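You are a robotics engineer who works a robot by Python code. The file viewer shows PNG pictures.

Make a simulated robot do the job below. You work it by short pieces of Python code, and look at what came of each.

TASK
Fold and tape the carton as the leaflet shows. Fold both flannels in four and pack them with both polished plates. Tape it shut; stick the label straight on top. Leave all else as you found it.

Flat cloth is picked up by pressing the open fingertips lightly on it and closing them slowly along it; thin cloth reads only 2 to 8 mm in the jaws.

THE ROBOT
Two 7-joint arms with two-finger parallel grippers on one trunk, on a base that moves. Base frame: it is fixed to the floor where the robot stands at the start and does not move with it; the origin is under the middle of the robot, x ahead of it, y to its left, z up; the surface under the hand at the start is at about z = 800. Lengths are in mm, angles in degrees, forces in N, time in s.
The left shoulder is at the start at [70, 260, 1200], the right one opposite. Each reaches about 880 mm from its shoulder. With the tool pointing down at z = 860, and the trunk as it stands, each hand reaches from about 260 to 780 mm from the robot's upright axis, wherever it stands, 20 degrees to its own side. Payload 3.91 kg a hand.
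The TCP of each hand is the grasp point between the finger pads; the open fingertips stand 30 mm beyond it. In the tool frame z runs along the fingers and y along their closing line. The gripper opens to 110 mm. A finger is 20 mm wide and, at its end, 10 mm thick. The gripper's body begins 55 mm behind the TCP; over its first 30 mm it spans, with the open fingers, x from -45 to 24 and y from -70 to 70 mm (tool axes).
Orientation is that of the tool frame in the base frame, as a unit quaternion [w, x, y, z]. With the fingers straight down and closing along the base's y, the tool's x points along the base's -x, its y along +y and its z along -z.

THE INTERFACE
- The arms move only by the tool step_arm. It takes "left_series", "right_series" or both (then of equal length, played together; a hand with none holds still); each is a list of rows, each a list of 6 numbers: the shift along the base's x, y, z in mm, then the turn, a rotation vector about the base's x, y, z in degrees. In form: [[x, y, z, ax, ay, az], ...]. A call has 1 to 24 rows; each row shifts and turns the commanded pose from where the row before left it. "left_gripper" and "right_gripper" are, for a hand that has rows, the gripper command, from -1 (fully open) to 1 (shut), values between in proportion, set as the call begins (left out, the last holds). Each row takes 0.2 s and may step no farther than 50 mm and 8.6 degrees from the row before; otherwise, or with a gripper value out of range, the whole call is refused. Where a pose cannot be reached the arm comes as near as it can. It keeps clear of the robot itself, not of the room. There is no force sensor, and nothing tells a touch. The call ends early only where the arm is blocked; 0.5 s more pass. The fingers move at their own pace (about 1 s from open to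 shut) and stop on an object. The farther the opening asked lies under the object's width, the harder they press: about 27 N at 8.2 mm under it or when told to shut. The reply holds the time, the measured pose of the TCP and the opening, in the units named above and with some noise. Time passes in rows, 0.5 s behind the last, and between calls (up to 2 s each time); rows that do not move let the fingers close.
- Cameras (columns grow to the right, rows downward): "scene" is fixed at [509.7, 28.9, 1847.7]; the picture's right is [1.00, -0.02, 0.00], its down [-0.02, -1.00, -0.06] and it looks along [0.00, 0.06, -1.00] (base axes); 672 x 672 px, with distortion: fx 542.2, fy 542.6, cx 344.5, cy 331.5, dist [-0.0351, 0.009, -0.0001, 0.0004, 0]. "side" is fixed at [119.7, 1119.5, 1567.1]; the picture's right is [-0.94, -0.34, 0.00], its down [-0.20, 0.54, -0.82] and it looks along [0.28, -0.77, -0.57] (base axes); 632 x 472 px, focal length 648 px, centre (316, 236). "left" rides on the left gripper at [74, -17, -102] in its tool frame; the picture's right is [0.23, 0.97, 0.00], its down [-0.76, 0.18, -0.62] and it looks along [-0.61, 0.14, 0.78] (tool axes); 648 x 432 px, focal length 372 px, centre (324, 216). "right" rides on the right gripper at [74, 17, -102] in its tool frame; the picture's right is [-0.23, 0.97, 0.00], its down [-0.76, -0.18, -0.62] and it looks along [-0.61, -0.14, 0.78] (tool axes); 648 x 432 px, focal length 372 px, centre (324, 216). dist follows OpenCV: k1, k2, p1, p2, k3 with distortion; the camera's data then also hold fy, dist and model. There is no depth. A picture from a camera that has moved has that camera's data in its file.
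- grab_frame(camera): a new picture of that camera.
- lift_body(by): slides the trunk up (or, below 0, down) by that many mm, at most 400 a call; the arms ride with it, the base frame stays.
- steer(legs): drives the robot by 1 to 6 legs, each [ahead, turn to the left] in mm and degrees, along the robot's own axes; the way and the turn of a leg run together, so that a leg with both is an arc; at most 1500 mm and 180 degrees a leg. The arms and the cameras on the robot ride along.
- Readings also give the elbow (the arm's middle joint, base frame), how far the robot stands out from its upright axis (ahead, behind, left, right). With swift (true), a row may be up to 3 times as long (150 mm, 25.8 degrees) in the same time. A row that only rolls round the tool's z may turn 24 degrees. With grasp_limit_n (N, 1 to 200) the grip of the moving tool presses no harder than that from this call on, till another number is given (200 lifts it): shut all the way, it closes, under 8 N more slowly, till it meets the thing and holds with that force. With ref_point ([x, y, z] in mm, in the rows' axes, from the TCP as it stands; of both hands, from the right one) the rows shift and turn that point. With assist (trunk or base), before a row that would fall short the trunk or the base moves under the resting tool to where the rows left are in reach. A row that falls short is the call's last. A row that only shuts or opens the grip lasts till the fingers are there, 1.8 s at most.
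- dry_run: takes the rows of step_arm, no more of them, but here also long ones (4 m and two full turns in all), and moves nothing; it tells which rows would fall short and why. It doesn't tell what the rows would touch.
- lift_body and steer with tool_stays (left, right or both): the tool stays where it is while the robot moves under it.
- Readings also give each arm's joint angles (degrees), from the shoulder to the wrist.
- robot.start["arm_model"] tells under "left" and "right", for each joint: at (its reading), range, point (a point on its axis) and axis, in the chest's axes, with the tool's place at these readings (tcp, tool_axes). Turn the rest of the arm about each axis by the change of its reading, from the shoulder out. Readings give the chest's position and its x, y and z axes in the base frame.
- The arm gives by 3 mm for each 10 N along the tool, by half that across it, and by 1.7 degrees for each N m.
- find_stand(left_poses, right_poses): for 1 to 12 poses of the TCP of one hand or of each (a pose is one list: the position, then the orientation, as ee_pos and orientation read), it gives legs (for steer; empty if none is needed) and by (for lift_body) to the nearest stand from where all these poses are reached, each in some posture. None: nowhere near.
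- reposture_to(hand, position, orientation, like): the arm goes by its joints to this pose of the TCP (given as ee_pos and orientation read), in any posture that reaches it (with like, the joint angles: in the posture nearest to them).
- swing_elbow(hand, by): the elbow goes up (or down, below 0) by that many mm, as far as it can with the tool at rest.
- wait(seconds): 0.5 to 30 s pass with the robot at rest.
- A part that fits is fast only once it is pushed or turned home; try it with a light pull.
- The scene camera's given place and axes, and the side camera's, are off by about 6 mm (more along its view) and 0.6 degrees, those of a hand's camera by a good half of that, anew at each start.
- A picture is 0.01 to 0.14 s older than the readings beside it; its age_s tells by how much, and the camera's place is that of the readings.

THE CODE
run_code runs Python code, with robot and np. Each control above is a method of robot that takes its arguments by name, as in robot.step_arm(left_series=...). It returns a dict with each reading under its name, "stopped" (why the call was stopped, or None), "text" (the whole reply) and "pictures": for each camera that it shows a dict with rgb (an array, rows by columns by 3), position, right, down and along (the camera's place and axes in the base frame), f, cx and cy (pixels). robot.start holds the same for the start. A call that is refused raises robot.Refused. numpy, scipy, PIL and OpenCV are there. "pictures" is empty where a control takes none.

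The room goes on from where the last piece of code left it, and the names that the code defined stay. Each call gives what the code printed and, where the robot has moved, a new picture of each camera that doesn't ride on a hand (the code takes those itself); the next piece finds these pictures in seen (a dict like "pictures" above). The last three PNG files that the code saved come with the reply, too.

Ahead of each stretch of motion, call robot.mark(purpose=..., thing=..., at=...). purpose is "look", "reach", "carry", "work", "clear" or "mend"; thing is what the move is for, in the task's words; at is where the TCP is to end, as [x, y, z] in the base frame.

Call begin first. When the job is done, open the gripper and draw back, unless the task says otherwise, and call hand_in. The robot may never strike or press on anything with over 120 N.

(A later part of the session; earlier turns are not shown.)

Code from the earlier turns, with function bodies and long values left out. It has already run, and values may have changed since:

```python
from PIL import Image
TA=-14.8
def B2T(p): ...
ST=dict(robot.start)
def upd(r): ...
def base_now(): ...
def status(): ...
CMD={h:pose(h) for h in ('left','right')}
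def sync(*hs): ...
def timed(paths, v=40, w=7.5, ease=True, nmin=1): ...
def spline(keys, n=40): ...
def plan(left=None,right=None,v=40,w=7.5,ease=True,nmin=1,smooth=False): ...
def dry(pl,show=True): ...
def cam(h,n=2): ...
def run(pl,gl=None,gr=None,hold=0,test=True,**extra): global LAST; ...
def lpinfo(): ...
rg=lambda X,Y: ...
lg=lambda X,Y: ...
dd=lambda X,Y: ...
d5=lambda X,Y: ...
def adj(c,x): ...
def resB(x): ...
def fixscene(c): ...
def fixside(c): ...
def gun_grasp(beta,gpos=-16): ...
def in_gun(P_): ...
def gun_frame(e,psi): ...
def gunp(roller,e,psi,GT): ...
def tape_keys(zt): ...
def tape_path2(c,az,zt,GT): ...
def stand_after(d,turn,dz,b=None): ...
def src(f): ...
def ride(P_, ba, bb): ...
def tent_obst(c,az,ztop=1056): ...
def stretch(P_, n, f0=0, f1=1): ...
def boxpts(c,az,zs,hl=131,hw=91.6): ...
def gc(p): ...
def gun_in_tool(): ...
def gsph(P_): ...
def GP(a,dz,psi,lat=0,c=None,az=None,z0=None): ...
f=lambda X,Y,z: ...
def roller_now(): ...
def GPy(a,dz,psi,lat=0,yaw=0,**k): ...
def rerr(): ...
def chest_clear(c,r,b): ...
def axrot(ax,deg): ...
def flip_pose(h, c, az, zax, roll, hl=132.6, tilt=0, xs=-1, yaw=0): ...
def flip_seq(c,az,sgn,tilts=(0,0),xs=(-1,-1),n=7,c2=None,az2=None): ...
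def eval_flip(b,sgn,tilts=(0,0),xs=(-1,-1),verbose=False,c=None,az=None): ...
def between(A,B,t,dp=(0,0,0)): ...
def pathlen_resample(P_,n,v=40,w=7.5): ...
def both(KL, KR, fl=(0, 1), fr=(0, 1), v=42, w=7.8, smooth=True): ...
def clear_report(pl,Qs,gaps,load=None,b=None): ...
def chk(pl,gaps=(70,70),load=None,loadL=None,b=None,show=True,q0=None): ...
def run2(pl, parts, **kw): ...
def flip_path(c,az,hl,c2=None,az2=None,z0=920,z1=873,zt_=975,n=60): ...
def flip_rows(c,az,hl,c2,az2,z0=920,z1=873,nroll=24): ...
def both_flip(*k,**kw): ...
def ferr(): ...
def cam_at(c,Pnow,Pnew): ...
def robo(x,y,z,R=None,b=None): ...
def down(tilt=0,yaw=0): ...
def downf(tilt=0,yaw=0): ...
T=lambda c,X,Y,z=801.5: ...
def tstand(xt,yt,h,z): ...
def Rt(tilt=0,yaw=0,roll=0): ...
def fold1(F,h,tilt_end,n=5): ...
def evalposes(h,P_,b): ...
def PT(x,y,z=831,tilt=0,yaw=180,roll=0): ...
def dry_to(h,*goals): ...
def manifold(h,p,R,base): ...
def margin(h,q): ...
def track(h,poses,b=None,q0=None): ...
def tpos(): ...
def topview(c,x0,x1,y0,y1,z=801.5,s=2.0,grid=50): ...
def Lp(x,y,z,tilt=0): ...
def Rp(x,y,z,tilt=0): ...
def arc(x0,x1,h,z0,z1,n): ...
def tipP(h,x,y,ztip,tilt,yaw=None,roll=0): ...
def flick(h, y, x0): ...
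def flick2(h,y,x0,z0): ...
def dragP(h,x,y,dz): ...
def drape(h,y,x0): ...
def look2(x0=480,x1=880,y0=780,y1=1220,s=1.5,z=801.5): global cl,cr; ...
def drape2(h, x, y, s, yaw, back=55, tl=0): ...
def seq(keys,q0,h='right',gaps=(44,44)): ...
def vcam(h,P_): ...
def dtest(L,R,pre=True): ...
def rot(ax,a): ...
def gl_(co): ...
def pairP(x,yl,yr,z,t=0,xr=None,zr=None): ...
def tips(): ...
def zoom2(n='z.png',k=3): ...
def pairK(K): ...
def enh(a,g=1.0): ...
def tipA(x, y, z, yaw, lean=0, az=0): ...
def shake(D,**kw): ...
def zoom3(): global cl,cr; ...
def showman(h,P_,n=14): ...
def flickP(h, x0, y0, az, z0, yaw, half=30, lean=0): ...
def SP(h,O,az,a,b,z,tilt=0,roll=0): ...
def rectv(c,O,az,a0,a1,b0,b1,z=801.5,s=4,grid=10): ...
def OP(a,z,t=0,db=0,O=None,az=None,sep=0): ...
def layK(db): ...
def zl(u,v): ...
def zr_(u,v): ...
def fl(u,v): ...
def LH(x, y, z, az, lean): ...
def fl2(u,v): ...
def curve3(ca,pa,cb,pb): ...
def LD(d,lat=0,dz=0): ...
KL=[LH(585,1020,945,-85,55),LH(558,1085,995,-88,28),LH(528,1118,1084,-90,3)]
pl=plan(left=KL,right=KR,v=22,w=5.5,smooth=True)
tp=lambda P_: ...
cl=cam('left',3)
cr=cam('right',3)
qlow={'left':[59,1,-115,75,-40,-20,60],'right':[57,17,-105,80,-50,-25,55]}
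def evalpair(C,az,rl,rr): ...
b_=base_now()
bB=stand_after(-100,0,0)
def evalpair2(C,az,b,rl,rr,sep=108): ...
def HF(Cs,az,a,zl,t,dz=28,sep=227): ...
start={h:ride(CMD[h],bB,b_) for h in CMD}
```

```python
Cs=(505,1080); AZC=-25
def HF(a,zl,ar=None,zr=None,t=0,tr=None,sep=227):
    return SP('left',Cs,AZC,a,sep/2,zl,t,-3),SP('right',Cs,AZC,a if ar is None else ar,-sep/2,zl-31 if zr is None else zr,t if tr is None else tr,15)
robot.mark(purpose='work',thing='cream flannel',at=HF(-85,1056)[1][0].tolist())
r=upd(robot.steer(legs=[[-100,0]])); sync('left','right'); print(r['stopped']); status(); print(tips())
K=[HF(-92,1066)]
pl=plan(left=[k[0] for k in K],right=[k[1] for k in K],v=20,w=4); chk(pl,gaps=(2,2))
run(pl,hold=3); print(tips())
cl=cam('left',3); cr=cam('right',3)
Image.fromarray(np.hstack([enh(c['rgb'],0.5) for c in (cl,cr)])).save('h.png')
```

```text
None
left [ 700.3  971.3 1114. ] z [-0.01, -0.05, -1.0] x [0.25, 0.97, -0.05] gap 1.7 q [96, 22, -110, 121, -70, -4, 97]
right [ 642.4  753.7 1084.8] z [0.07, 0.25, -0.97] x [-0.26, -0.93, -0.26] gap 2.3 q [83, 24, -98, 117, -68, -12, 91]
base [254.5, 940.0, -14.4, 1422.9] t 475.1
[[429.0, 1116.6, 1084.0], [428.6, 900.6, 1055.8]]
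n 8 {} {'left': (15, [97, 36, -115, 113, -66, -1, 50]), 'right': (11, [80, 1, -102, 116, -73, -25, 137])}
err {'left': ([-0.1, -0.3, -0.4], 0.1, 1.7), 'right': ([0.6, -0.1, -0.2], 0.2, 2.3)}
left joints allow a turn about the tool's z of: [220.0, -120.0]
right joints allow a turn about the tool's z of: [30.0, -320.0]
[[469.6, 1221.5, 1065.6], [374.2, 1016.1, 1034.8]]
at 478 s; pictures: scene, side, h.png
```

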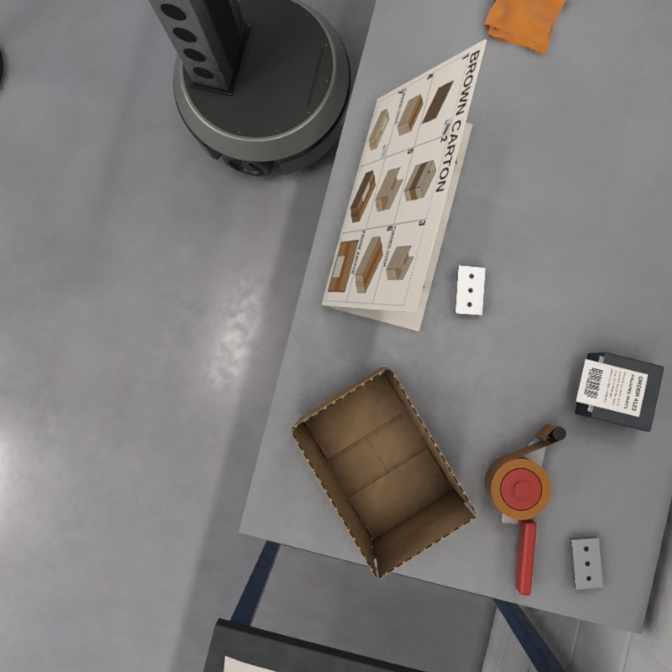

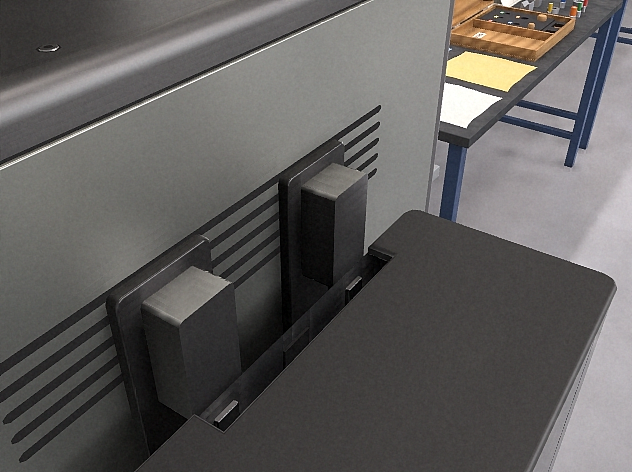

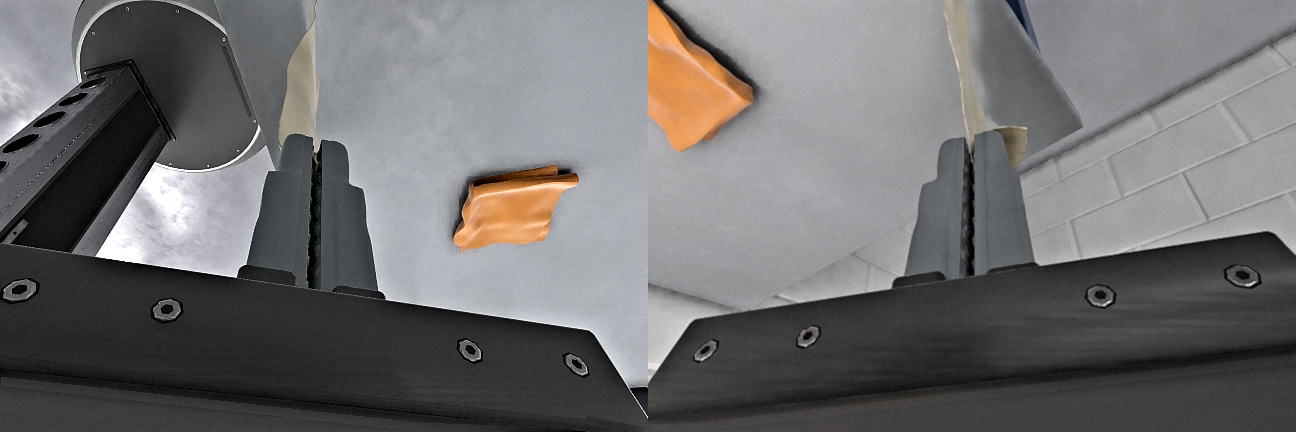

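```python
K=[HF(-58,1044),HF(-15,1003),HF(35,953),HF(84,902)]
pl=plan(left=[k[0] for k in K],right=[k[1] for k in K],v=20,w=4,smooth=True); chk(pl,gaps=(2,2))
robot.mark(purpose='work',thing='cream flannel',at=K[-1][1][0].tolist())
run(pl); print(tips())
cl=cam('left',3); cr=cam('right',3)
Image.fromarray(np.hstack([enh(c['rgb'],0.5) for c in (cl,cr)])).save('h.png')
Image.fromarray(np.hstack([rectv(c,Cs,AZC,-110,130,-170,170,s=2,grid=20) for c in (cl,cr)])).save('t.png')
```

```text
n 14 {} {'left': (17, [76, 4, -123, 40, -55, 18, 20]), 'right': (14, [68, 10, -110, 73, -46, -13, 85])}
err {'left': ([-0.1, -0.0, -0.4], 0.2, 1.7), 'right': ([0.6, -0.2, -0.3], 0.2, 2.3)}
left joints allow a turn about the tool's z of: [210.0, -190.0]
right joints allow a turn about the tool's z of: [170.0, -280.0]
[[629.0, 1147.4, 901.6], [533.7, 941.6, 870.7]]
at 482 s; pictures: scene, side, h.png, t.png
```

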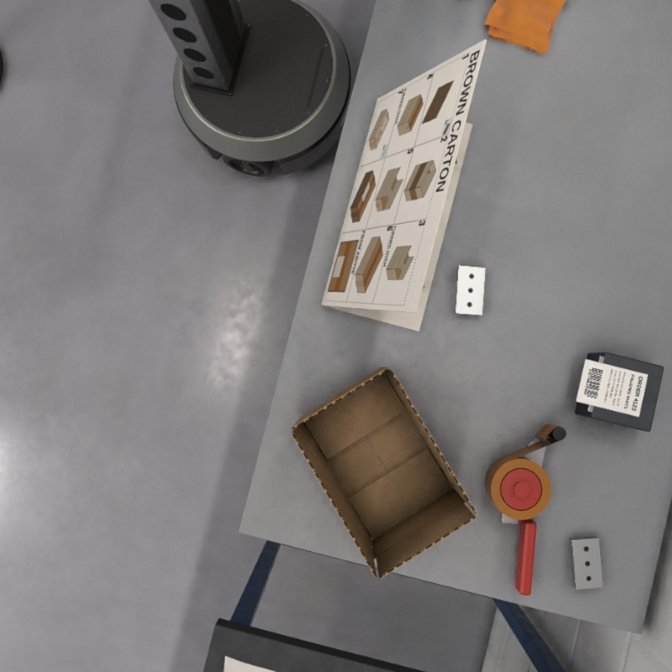

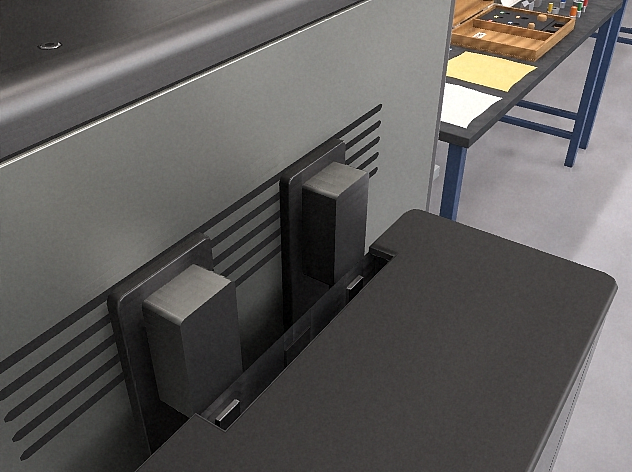

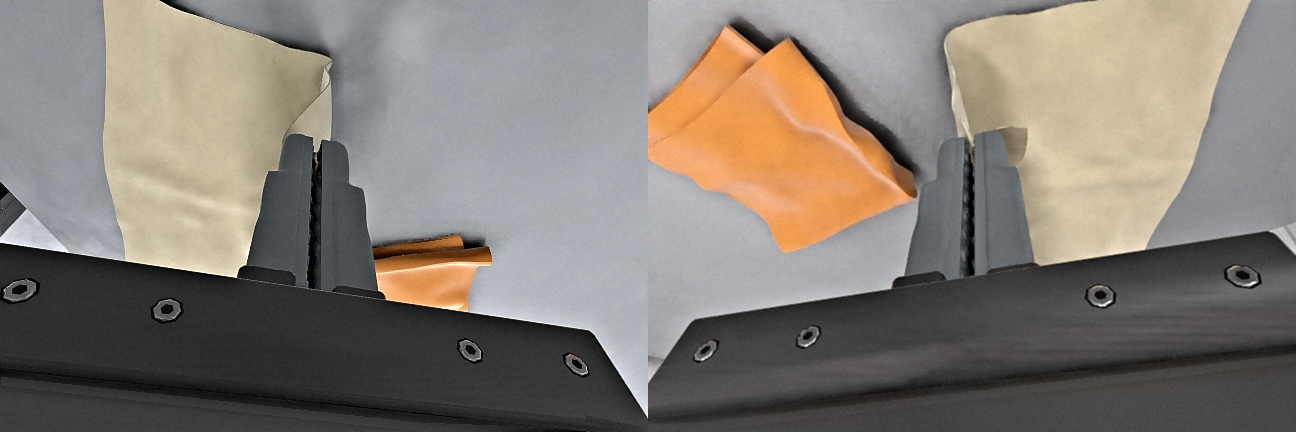

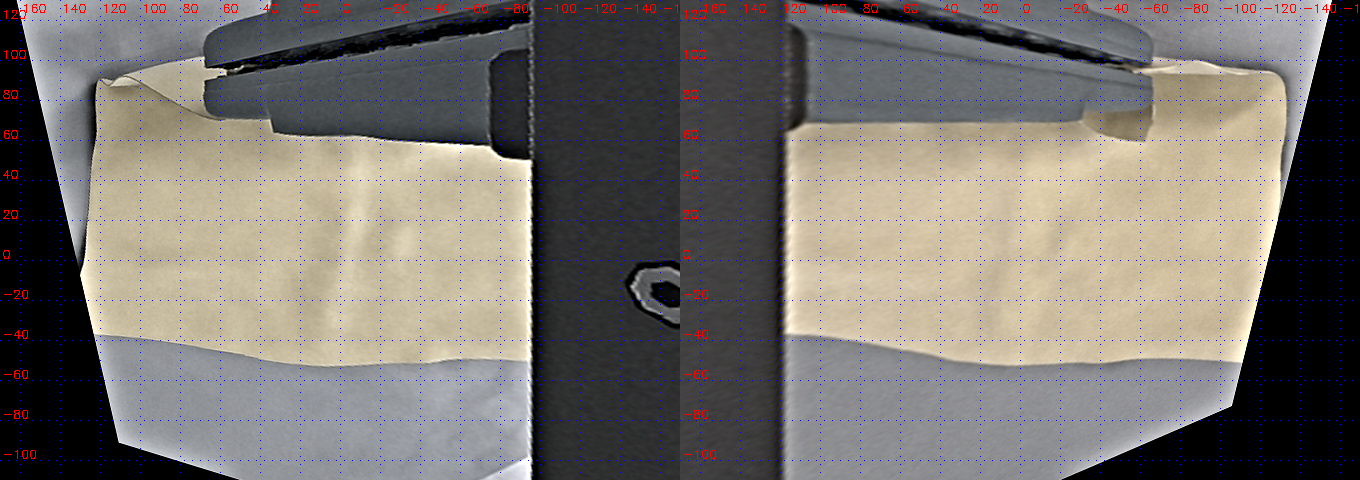

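```python
K=[HF(64,894,68,865,6,0),HF(38,874,48,850,15,0),HF(17,845,31,828,24,0),HF(7,818,22,809,30,0)]
pl=plan(left=[k[0] for k in K],right=[k[1] for k in K],v=14,w=4,smooth=True); chk(pl,gaps=(2,2))
robot.mark(purpose='work',thing='cream flannel',at=K[-1][1][0].tolist())
run(pl); print(tips())
cl=cam('left',3); cr=cam('right',3)
Image.fromarray(np.hstack([enh(c['rgb'],0.8) for c in (cl,cr)])).save('h.png')
Image.fromarray(np.hstack([rectv(c,Cs,AZC,-110,130,-170,170,s=2,grid=20) for c in (cl,cr)])).save('t.png')
```

```text
n 11 {'Ltable': (10, 10), 'Rtable': (5, 10)} {'left': (26, [60, 31, -118, 79, -11, -23, 10]), 'right': (29, [59, 6, -111, 71, -41, -20, 84])}
err {'left': ([-0.5, -0.4, -0.5], 0.3, 1.7), 'right': ([1.2, 0.2, 0.0], 0.3, 2.3)}
left joints allow a turn about the tool's z of: [200.0, -280.0]
right joints allow a turn about the tool's z of: [190.0, -280.0]
[[558.9, 1179.4, 817.4], [478.0, 968.3, 809.0]]
at 485 s; pictures: scene, side, h.png, t.png
```

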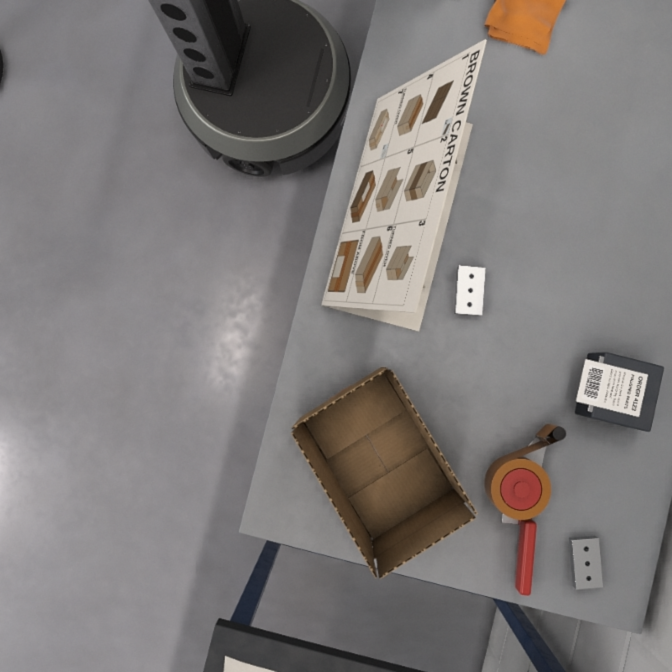

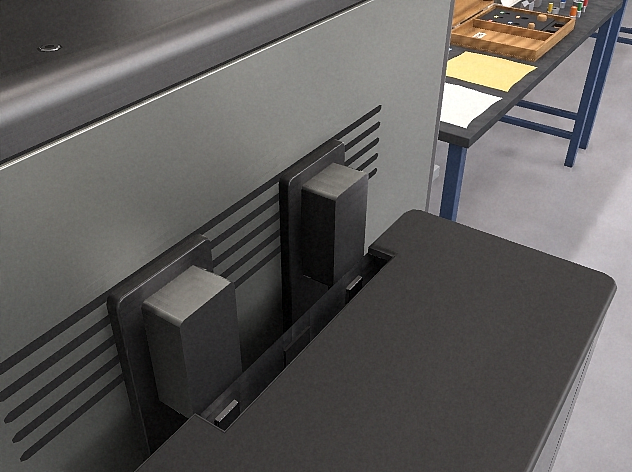

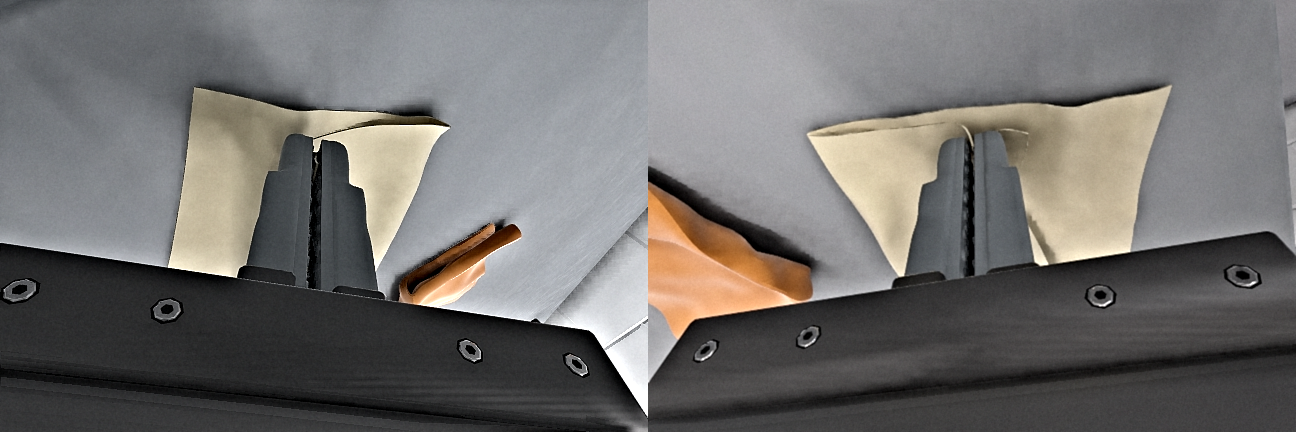

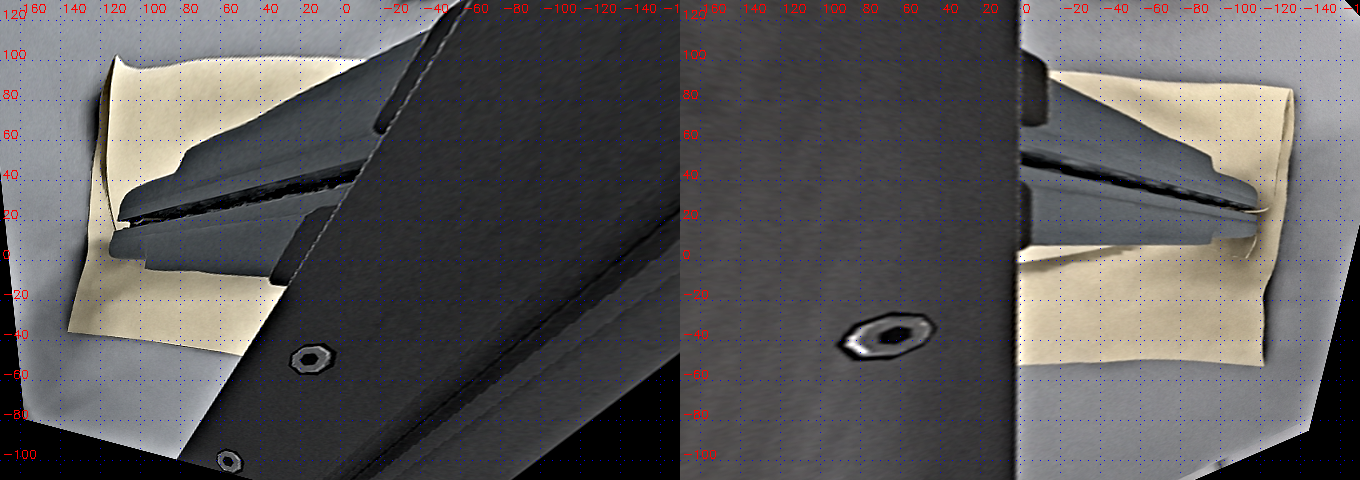

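```python
K=[HF(3,816,16,807,30,0),HF(-1,814,10,805,30,0),HF(-1,814,10,802.8,30,0)]
robot.mark(purpose='work',thing='cream flannel',at=K[-1][1][0].tolist())
run({'left':[k[0] for k in K],'right':[k[1] for k in K]}); print(tips())
K=[HF(-1,814,-2,802.8,30,0),HF(-2,815,-10,802.8,30,0),HF(-6,817,-10,803,30,0),HF(-14,821,-10,809,30,0),HF(-26,830,-10,822,29,0),HF(-36,848,-8,842,25,0),HF(-36,872,-4,866,19,0),HF(-26,892,2,886,13,0)]
robot.mark(purpose='clear',thing='cream flannel',at=K[-1][1][0].tolist())
run({'left':[k[0] for k in K],'right':[k[1] for k in K]},gl=16,gr=43,grasp_limit_n=200); print(tips())
cl=cam('left',3); cr=cam('right',3)
Image.fromarray(np.hstack([enh(c['rgb'],0.8) for c in (cl,cr)])).save('h.png')
Image.fromarray(np.hstack([rectv(c,Cs,AZC,-110,130,-170,170,s=2,grid=20) for c in (cl,cr)])).save('t.png')
```

```text
err {'left': ([-0.7, 0.3, -0.3], 0.3, 1.7), 'right': ([0.7, -0.3, 1.2], 0.1, 2.3)}
left joints allow a turn about the tool's z of: [200.0, -280.0]
right joints allow a turn about the tool's z of: [190.0, -280.0]
[[551.2, 1183.4, 813.6], [466.8, 972.8, 804.0]]
err {'left': ([-0.2, -0.8, -0.1], 0.2, 15.8), 'right': ([0.9, -0.4, 0.0], 0.2, 42.8)}
left joints allow a turn about the tool's z of: [210.0, -160.0]
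right joints allow a turn about the tool's z of: [110.0, -290.0]
[[529.5, 1192.9, 891.9], [459.7, 976.1, 886.0]]
at 489 s; pictures: scene, side, h.png, t.png
```

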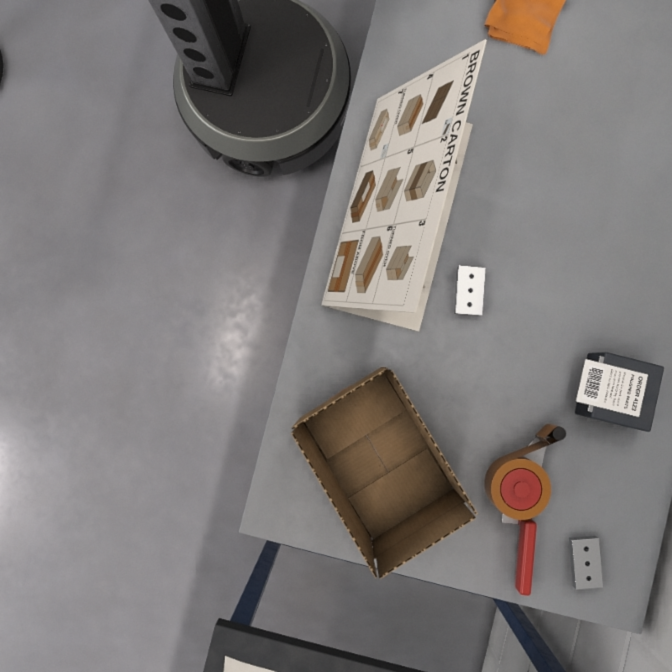

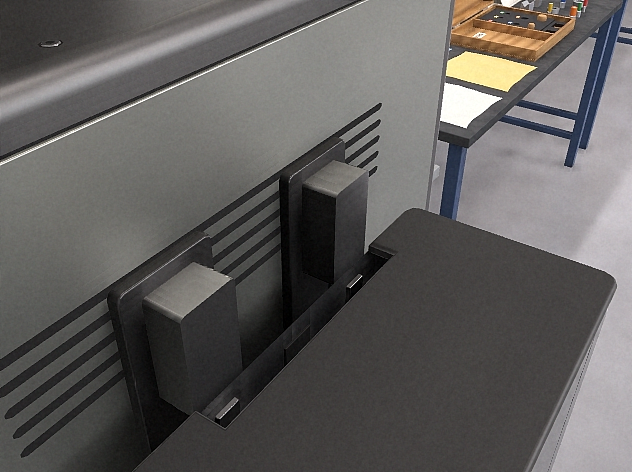

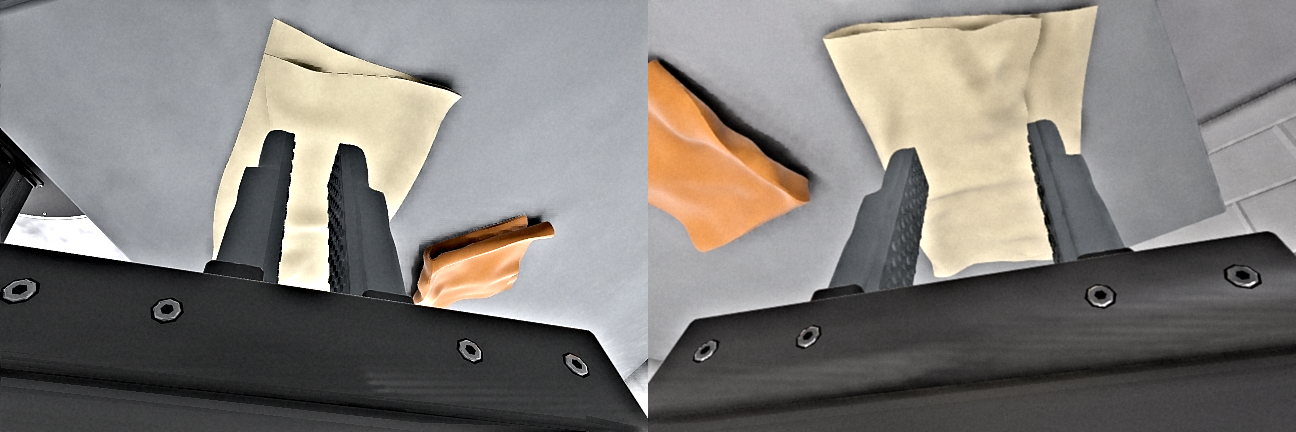

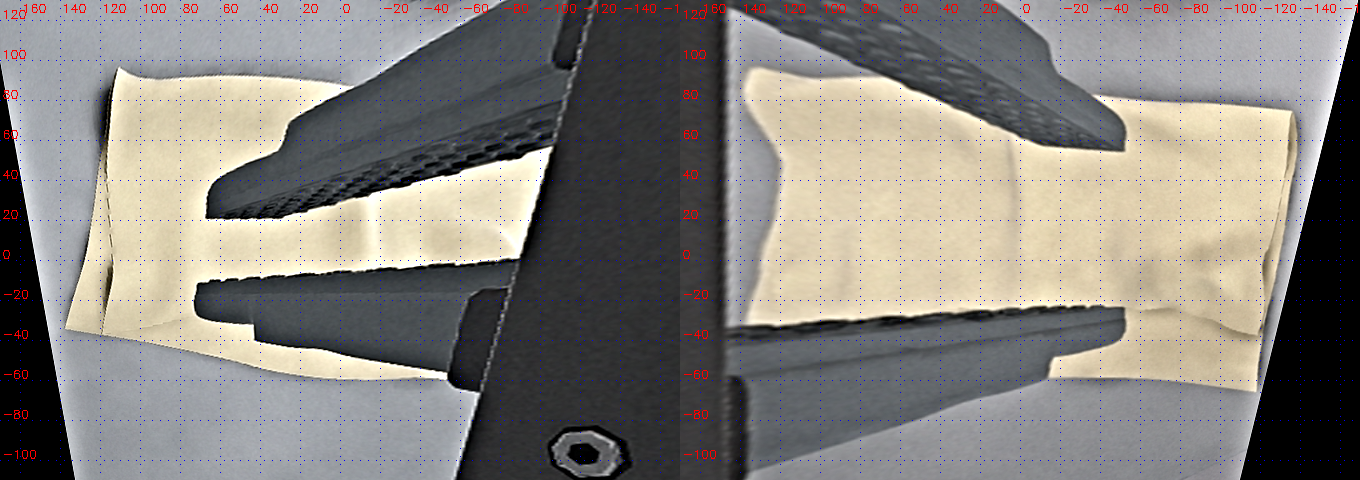

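```python
O2=(455,1112); AZ2=58
b_=base_now()
for turn in (14,18,22):
    bT=stand_after(0,turn,0)
    PL=SP('left',O2,AZ2,0,-3,812,0,0); PR=SP('right',O2,AZ2,0,-125,818,0,12); PR2=SP('right',O2,AZ2,0,-105,803,0,12)
    pl=plan(left=[SP('left',(470,1160),15,0,0,870,5,-4),PL,PL],right=[SP('right',(520,1000),15,0,0,870,5,12),PR,PR2],smooth=True)
    q0={h:track(h,[CMD[h]]*3,bT)[0][-1] for h in CMD}
    print(turn,end=' '); chk(pl,gaps=(44,44),b=bT,q0=q0)
```

```text
14 n 13 {'pair': (14, 12), 'Ltable': (8, 11), 'Rtable': (-1, 12)} {'left': (20, [56, -3, -99, 54, -63, -22, 97]), 'right': (5, [62, -12, -138, 24, -42, 33, 14])}
18 n 13 {'pair': (28, 12), 'Ltable': (8, 11), 'Rtable': (-1, 12)} {'left': (14, [56, -9, -99, 46, -63, -21, 92]), 'right': (15, [65, -2, -131, 38, -42, 23, 16])}
22 n 13 {'pair': (32, 12), 'Ltable': (8, 11), 'Rtable': (-1, 12)} {'left': (8, [55, -15, -99, 37, -63, -20, 85]), 'right': (19, [66, 5, -127, 48, -42, 17, 18])}
at 489 s; pictures: none, as the robot has not moved
```

```python
PL=SP('left',O2,AZ2,0,-3,822,0,0); PR=SP('right',O2,AZ2,0,-122,828,0,12)
robot.mark(purpose='reach',thing='cream flannel',at=PL[0].tolist())
r=upd(robot.steer(legs=[[0,18]],tool_stays='both')); print(r['stopped'],r['text'][:300]); sync('left','right'); status(); print(tips())
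pl=plan(left=[SP('left',(475,1160),15,0,0,868,5,-4),PL],right=[SP('right',(525,1000),15,0,0,868,5,12),PR],smooth=True)
chk(pl,gaps=(44,44)); print(dry(pl,False)['text'][:300])
```

```text
None t: 492.3
left_ee_pos: [812.1, 1022.4, 920.8]
left_orientation: [0.113, 0.901, 0.418, 0.024]
left_finger_gap: 15.8
left_joint angles: [75.1, 5.5, -119.1, 68.3, -43.2, -5.3, 20.9]
left_elbow: [670.0, 1236.0, 1311.0]
right_ee_pos: [689.1, 819.6, 914.3]
right_orientation: [0.119, -0.422, 0.897, 0.056]
r
left [ 812.1 1022.4  920.8] z [0.14, -0.18, -0.97] x [0.65, 0.76, -0.05] gap 15.8 q [75, 6, -119, 68, -43, -5, 21]
right [689.1 819.6 914.3] z [0.17, 0.2, -0.97] x [-0.62, -0.74, -0.26] gap 42.8 q [65, 29, -110, 104, -47, -34, 107]
base [254.8, 939.3, 3.5, 1423.2] t 492.3
[[529.4, 1191.7, 891.6], [460.2, 975.5, 885.3]]
n 13 {'pair': (45, 12), 'Ltable': (18, 12), 'Rtable': (24, 12)} {'left': (15, [57, -8, -99, 49, -65, -21, 94]), 'right': (17, [69, 0, -130, 44, -43, 22, 17])}
every row is in reach
at 492 s; pictures: scene, side
```

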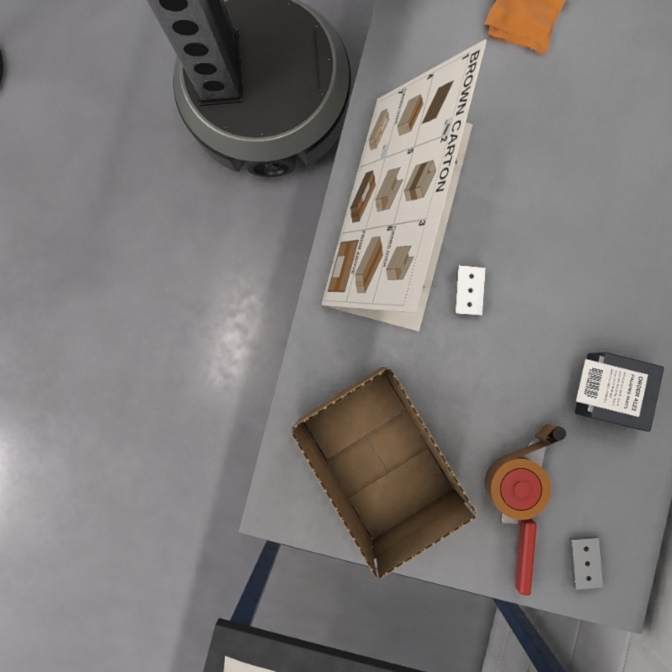

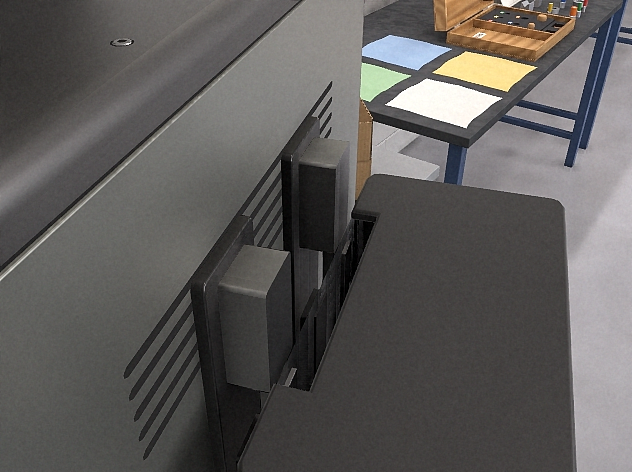

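```python
robot.mark(purpose='reach',thing='cream flannel',at=PL[0].tolist())
run(pl,gl=44,gr=44); print(tips())
cl=cam('left',3); cr=cam('right',3)
Image.fromarray(np.hstack([enh(c['rgb'],0.8) for c in (cl,cr)])).save('h.png')
Image.fromarray(np.hstack([enh(rectv(c,O2,AZ2,-150,150,-180,40,s=3,grid=20),1.0) for c in (cl,cr)])).save('t.png')
```

```text
err {'left': ([1.0, 1.5, -0.2], 0.1, 43.9), 'right': ([0.5, -0.2, 0.1], 0.3, 43.9)}
left joints allow a turn about the tool's z of: [300.0, -140.0]
right joints allow a turn about the tool's z of: [300.0, -200.0]
[[458.1, 1112.1, 821.8], [558.9, 1047.2, 828.1]]
at 496 s; pictures: scene, side, h.png, t.png
```

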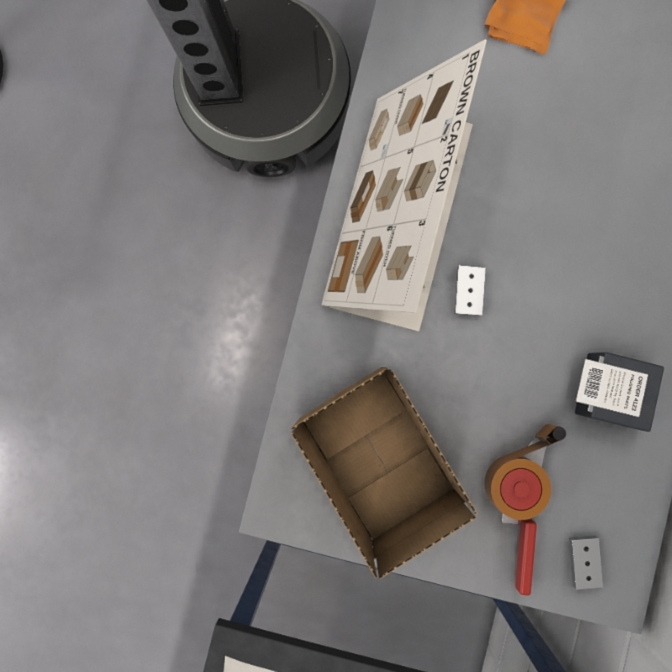

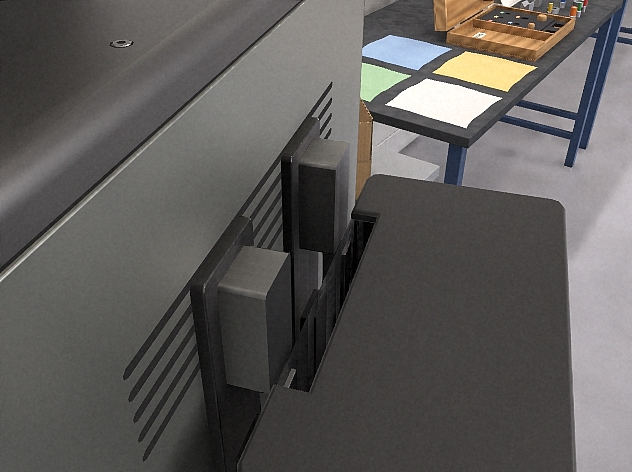

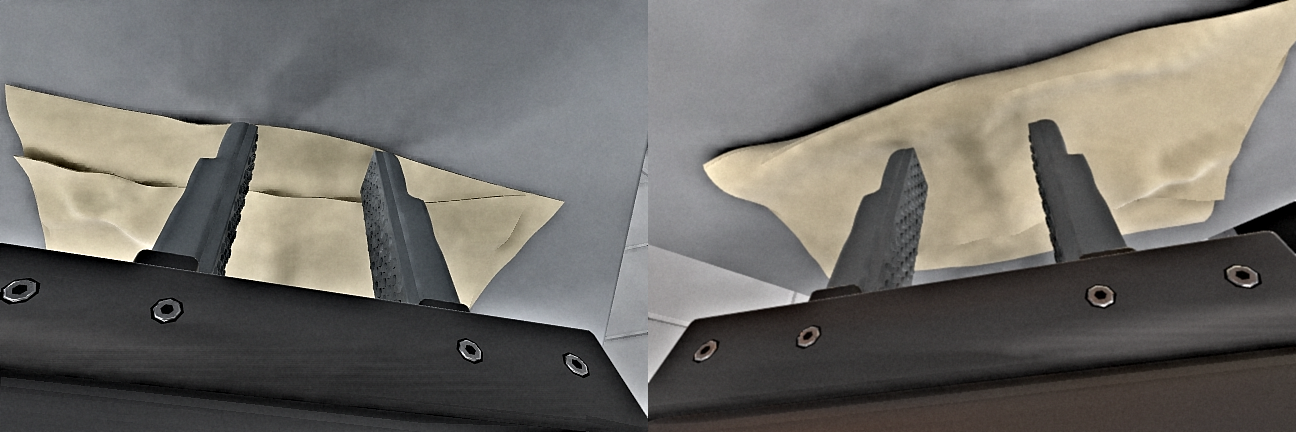

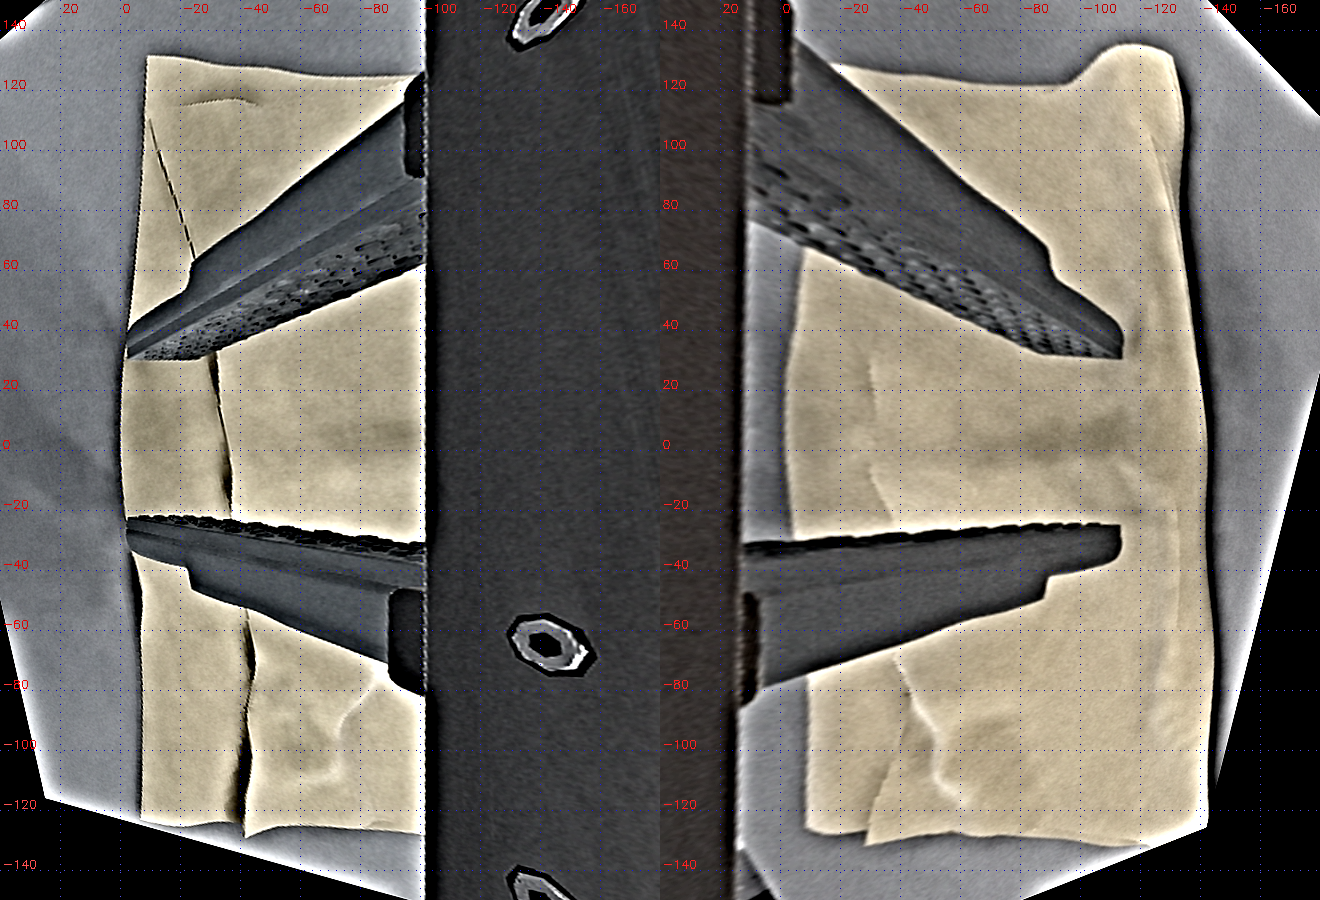

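```python
l_=lambda z,b=-5.5: SP('left',O2,AZ2,0,b,z,0,0); r_=lambda b,z: SP('right',O2,AZ2,1,b,z,0,12)
pl={'left':[l_(810),l_(802),l_(799.4),l_(799.4),l_(799.4),l_(799.4),l_(799.4)],'right':[r_(-121,816),r_(-121,808),r_(-121,804),r_(-121,802.7),r_(-116,802.7),r_(-110,802.7),r_(-105,802.7)]}
chk(pl,gaps=(44,44))
robot.mark(purpose='work',thing='cream flannel',at=pl['right'][-1][0].tolist())
run(pl); print(tips())
zoom3()
Image.fromarray(np.hstack([enh(rectv(c,O2,AZ2,-150,150,-180,40,s=3,grid=20),1.0) for c in (cl,cr)])).save('t.png')
```

```text
n 7 {'pair': (26, 6), 'Ltable': (-5, 2), 'Rtable': (-1, 6)} {'left': (13, [55, -10, -101, 41, -61, -19, 90]), 'right': (17, [64, -3, -128, 36, -45, 22, 13])}
err {'left': ([0.3, 1.0, 2.3], 0.2, 43.9), 'right': ([-0.0, 0.5, 0.9], 0.3, 43.9)}
left joints allow a turn about the tool's z of: [290.0, -150.0]
right joints allow a turn about the tool's z of: [150.0, -180.0]
[[459.7, 1110.1, 801.7], [544.4, 1057.6, 803.5]]
at 498 s; pictures: scene, side, z.png, t.png
```

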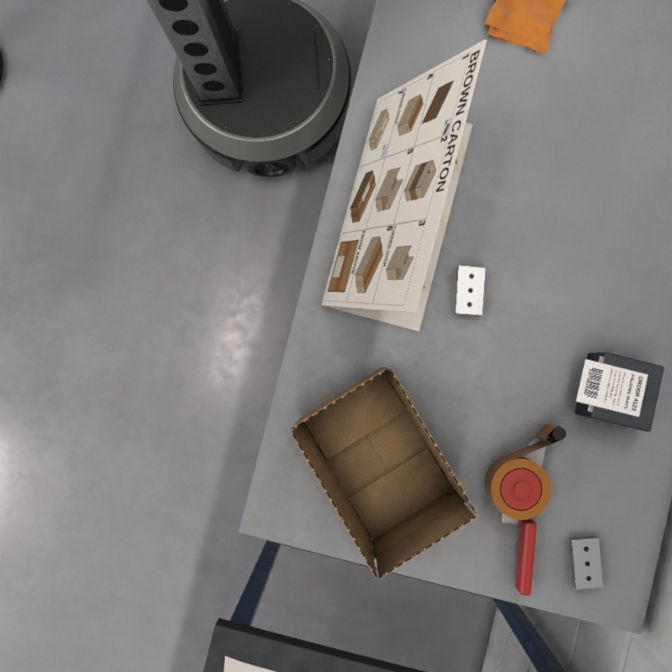

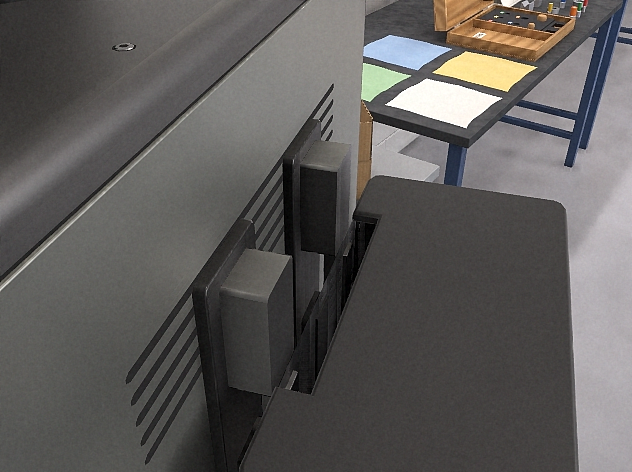

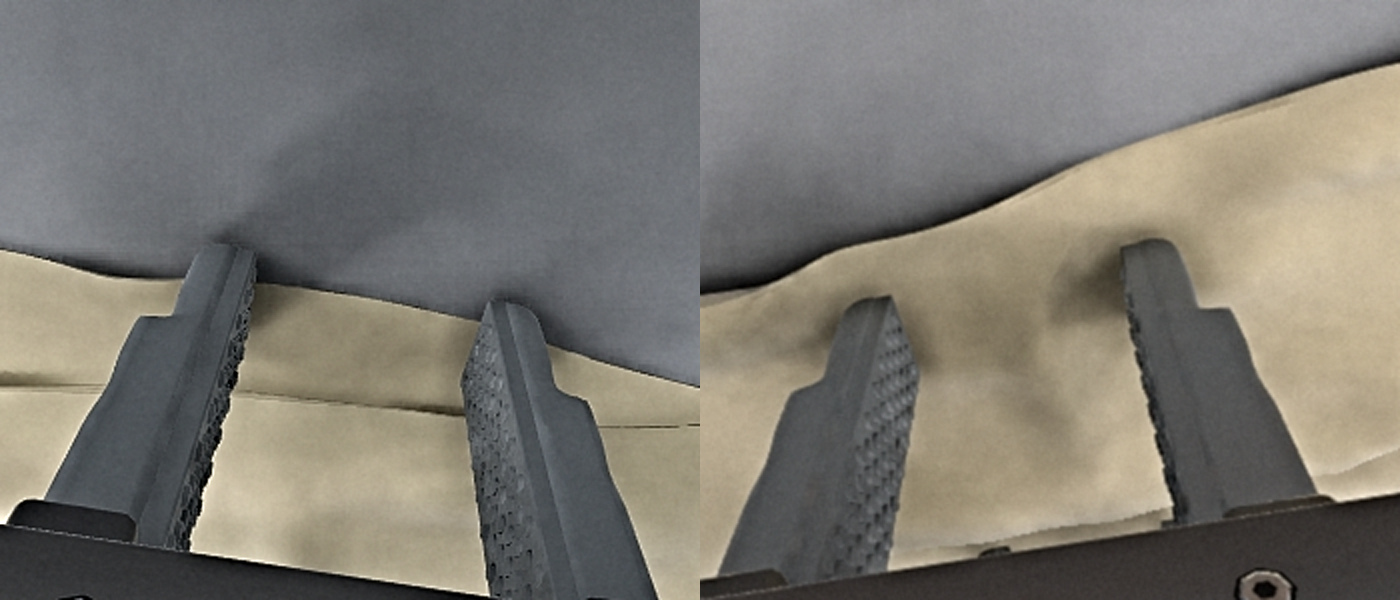

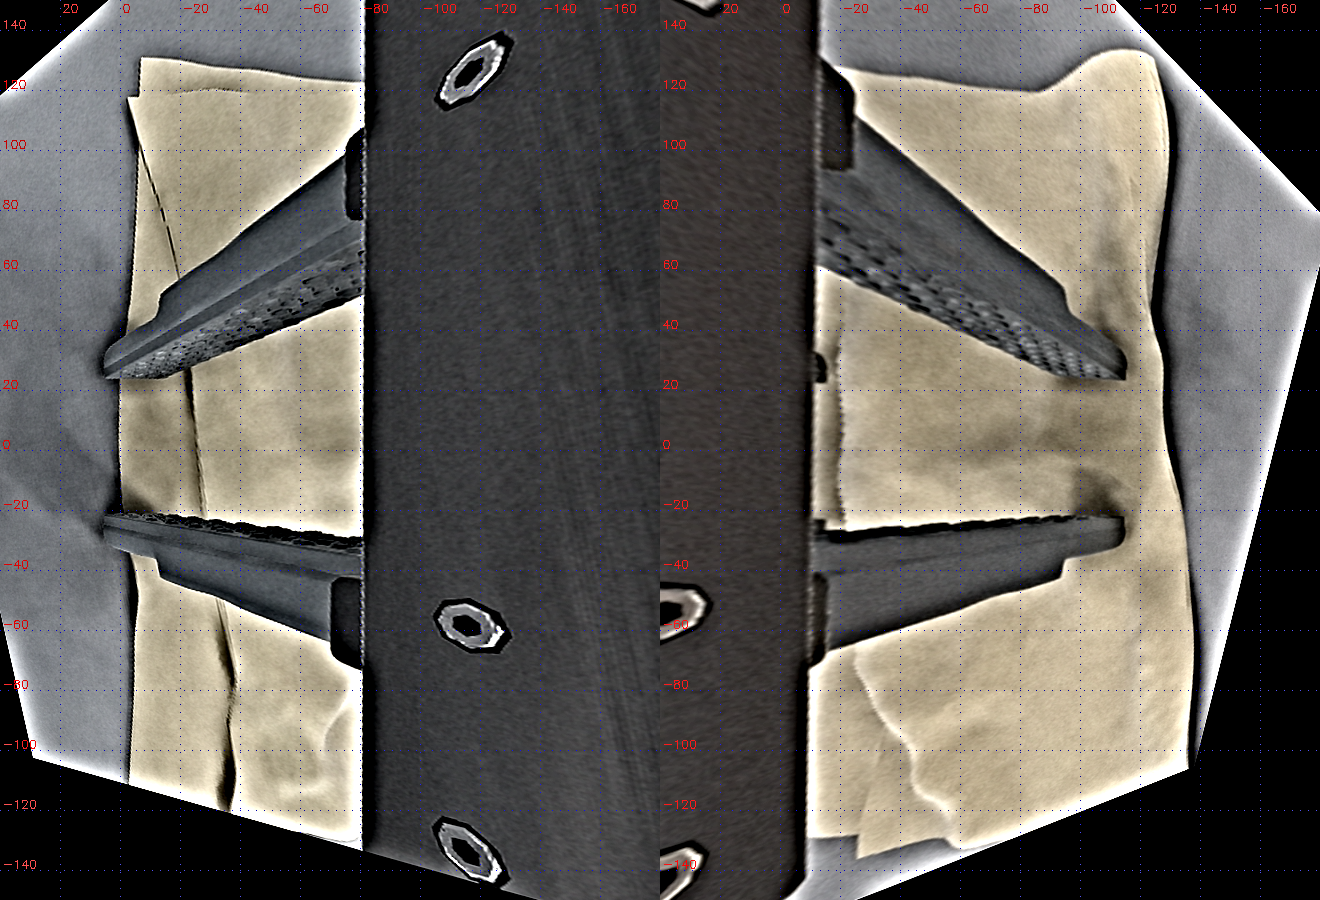

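```python
robot.mark(purpose='reach',thing='cream flannel',at=CMD['right'][0].tolist())
run({'left':[l_(799.9)],'right':[r_(-105,802.1)]},gl=0,gr=0,test=False,grasp_limit_n=7)
if ST['right_finger_gap']>14: run({'left':[CMD['left']],'right':[CMD['right']]},gl=0,gr=0,test=False)
print(tips())
zoom3()
Image.fromarray(np.hstack([enh(c['rgb'],0.8) for c in (cl,cr)])).save('h.png')
```

```text
err {'left': ([0.5, 0.8, 1.8], 0.5, 2.1), 'right': ([-0.3, 0.8, 1.3], 0.3, 2.5)}
left joints allow a turn about the tool's z of: [290.0, -150.0]
right joints allow a turn about the tool's z of: [150.0, -180.0]
[[460.1, 1110.0, 801.7], [544.2, 1057.9, 803.3]]
at 501 s; pictures: scene, side, z.png, h.png
```

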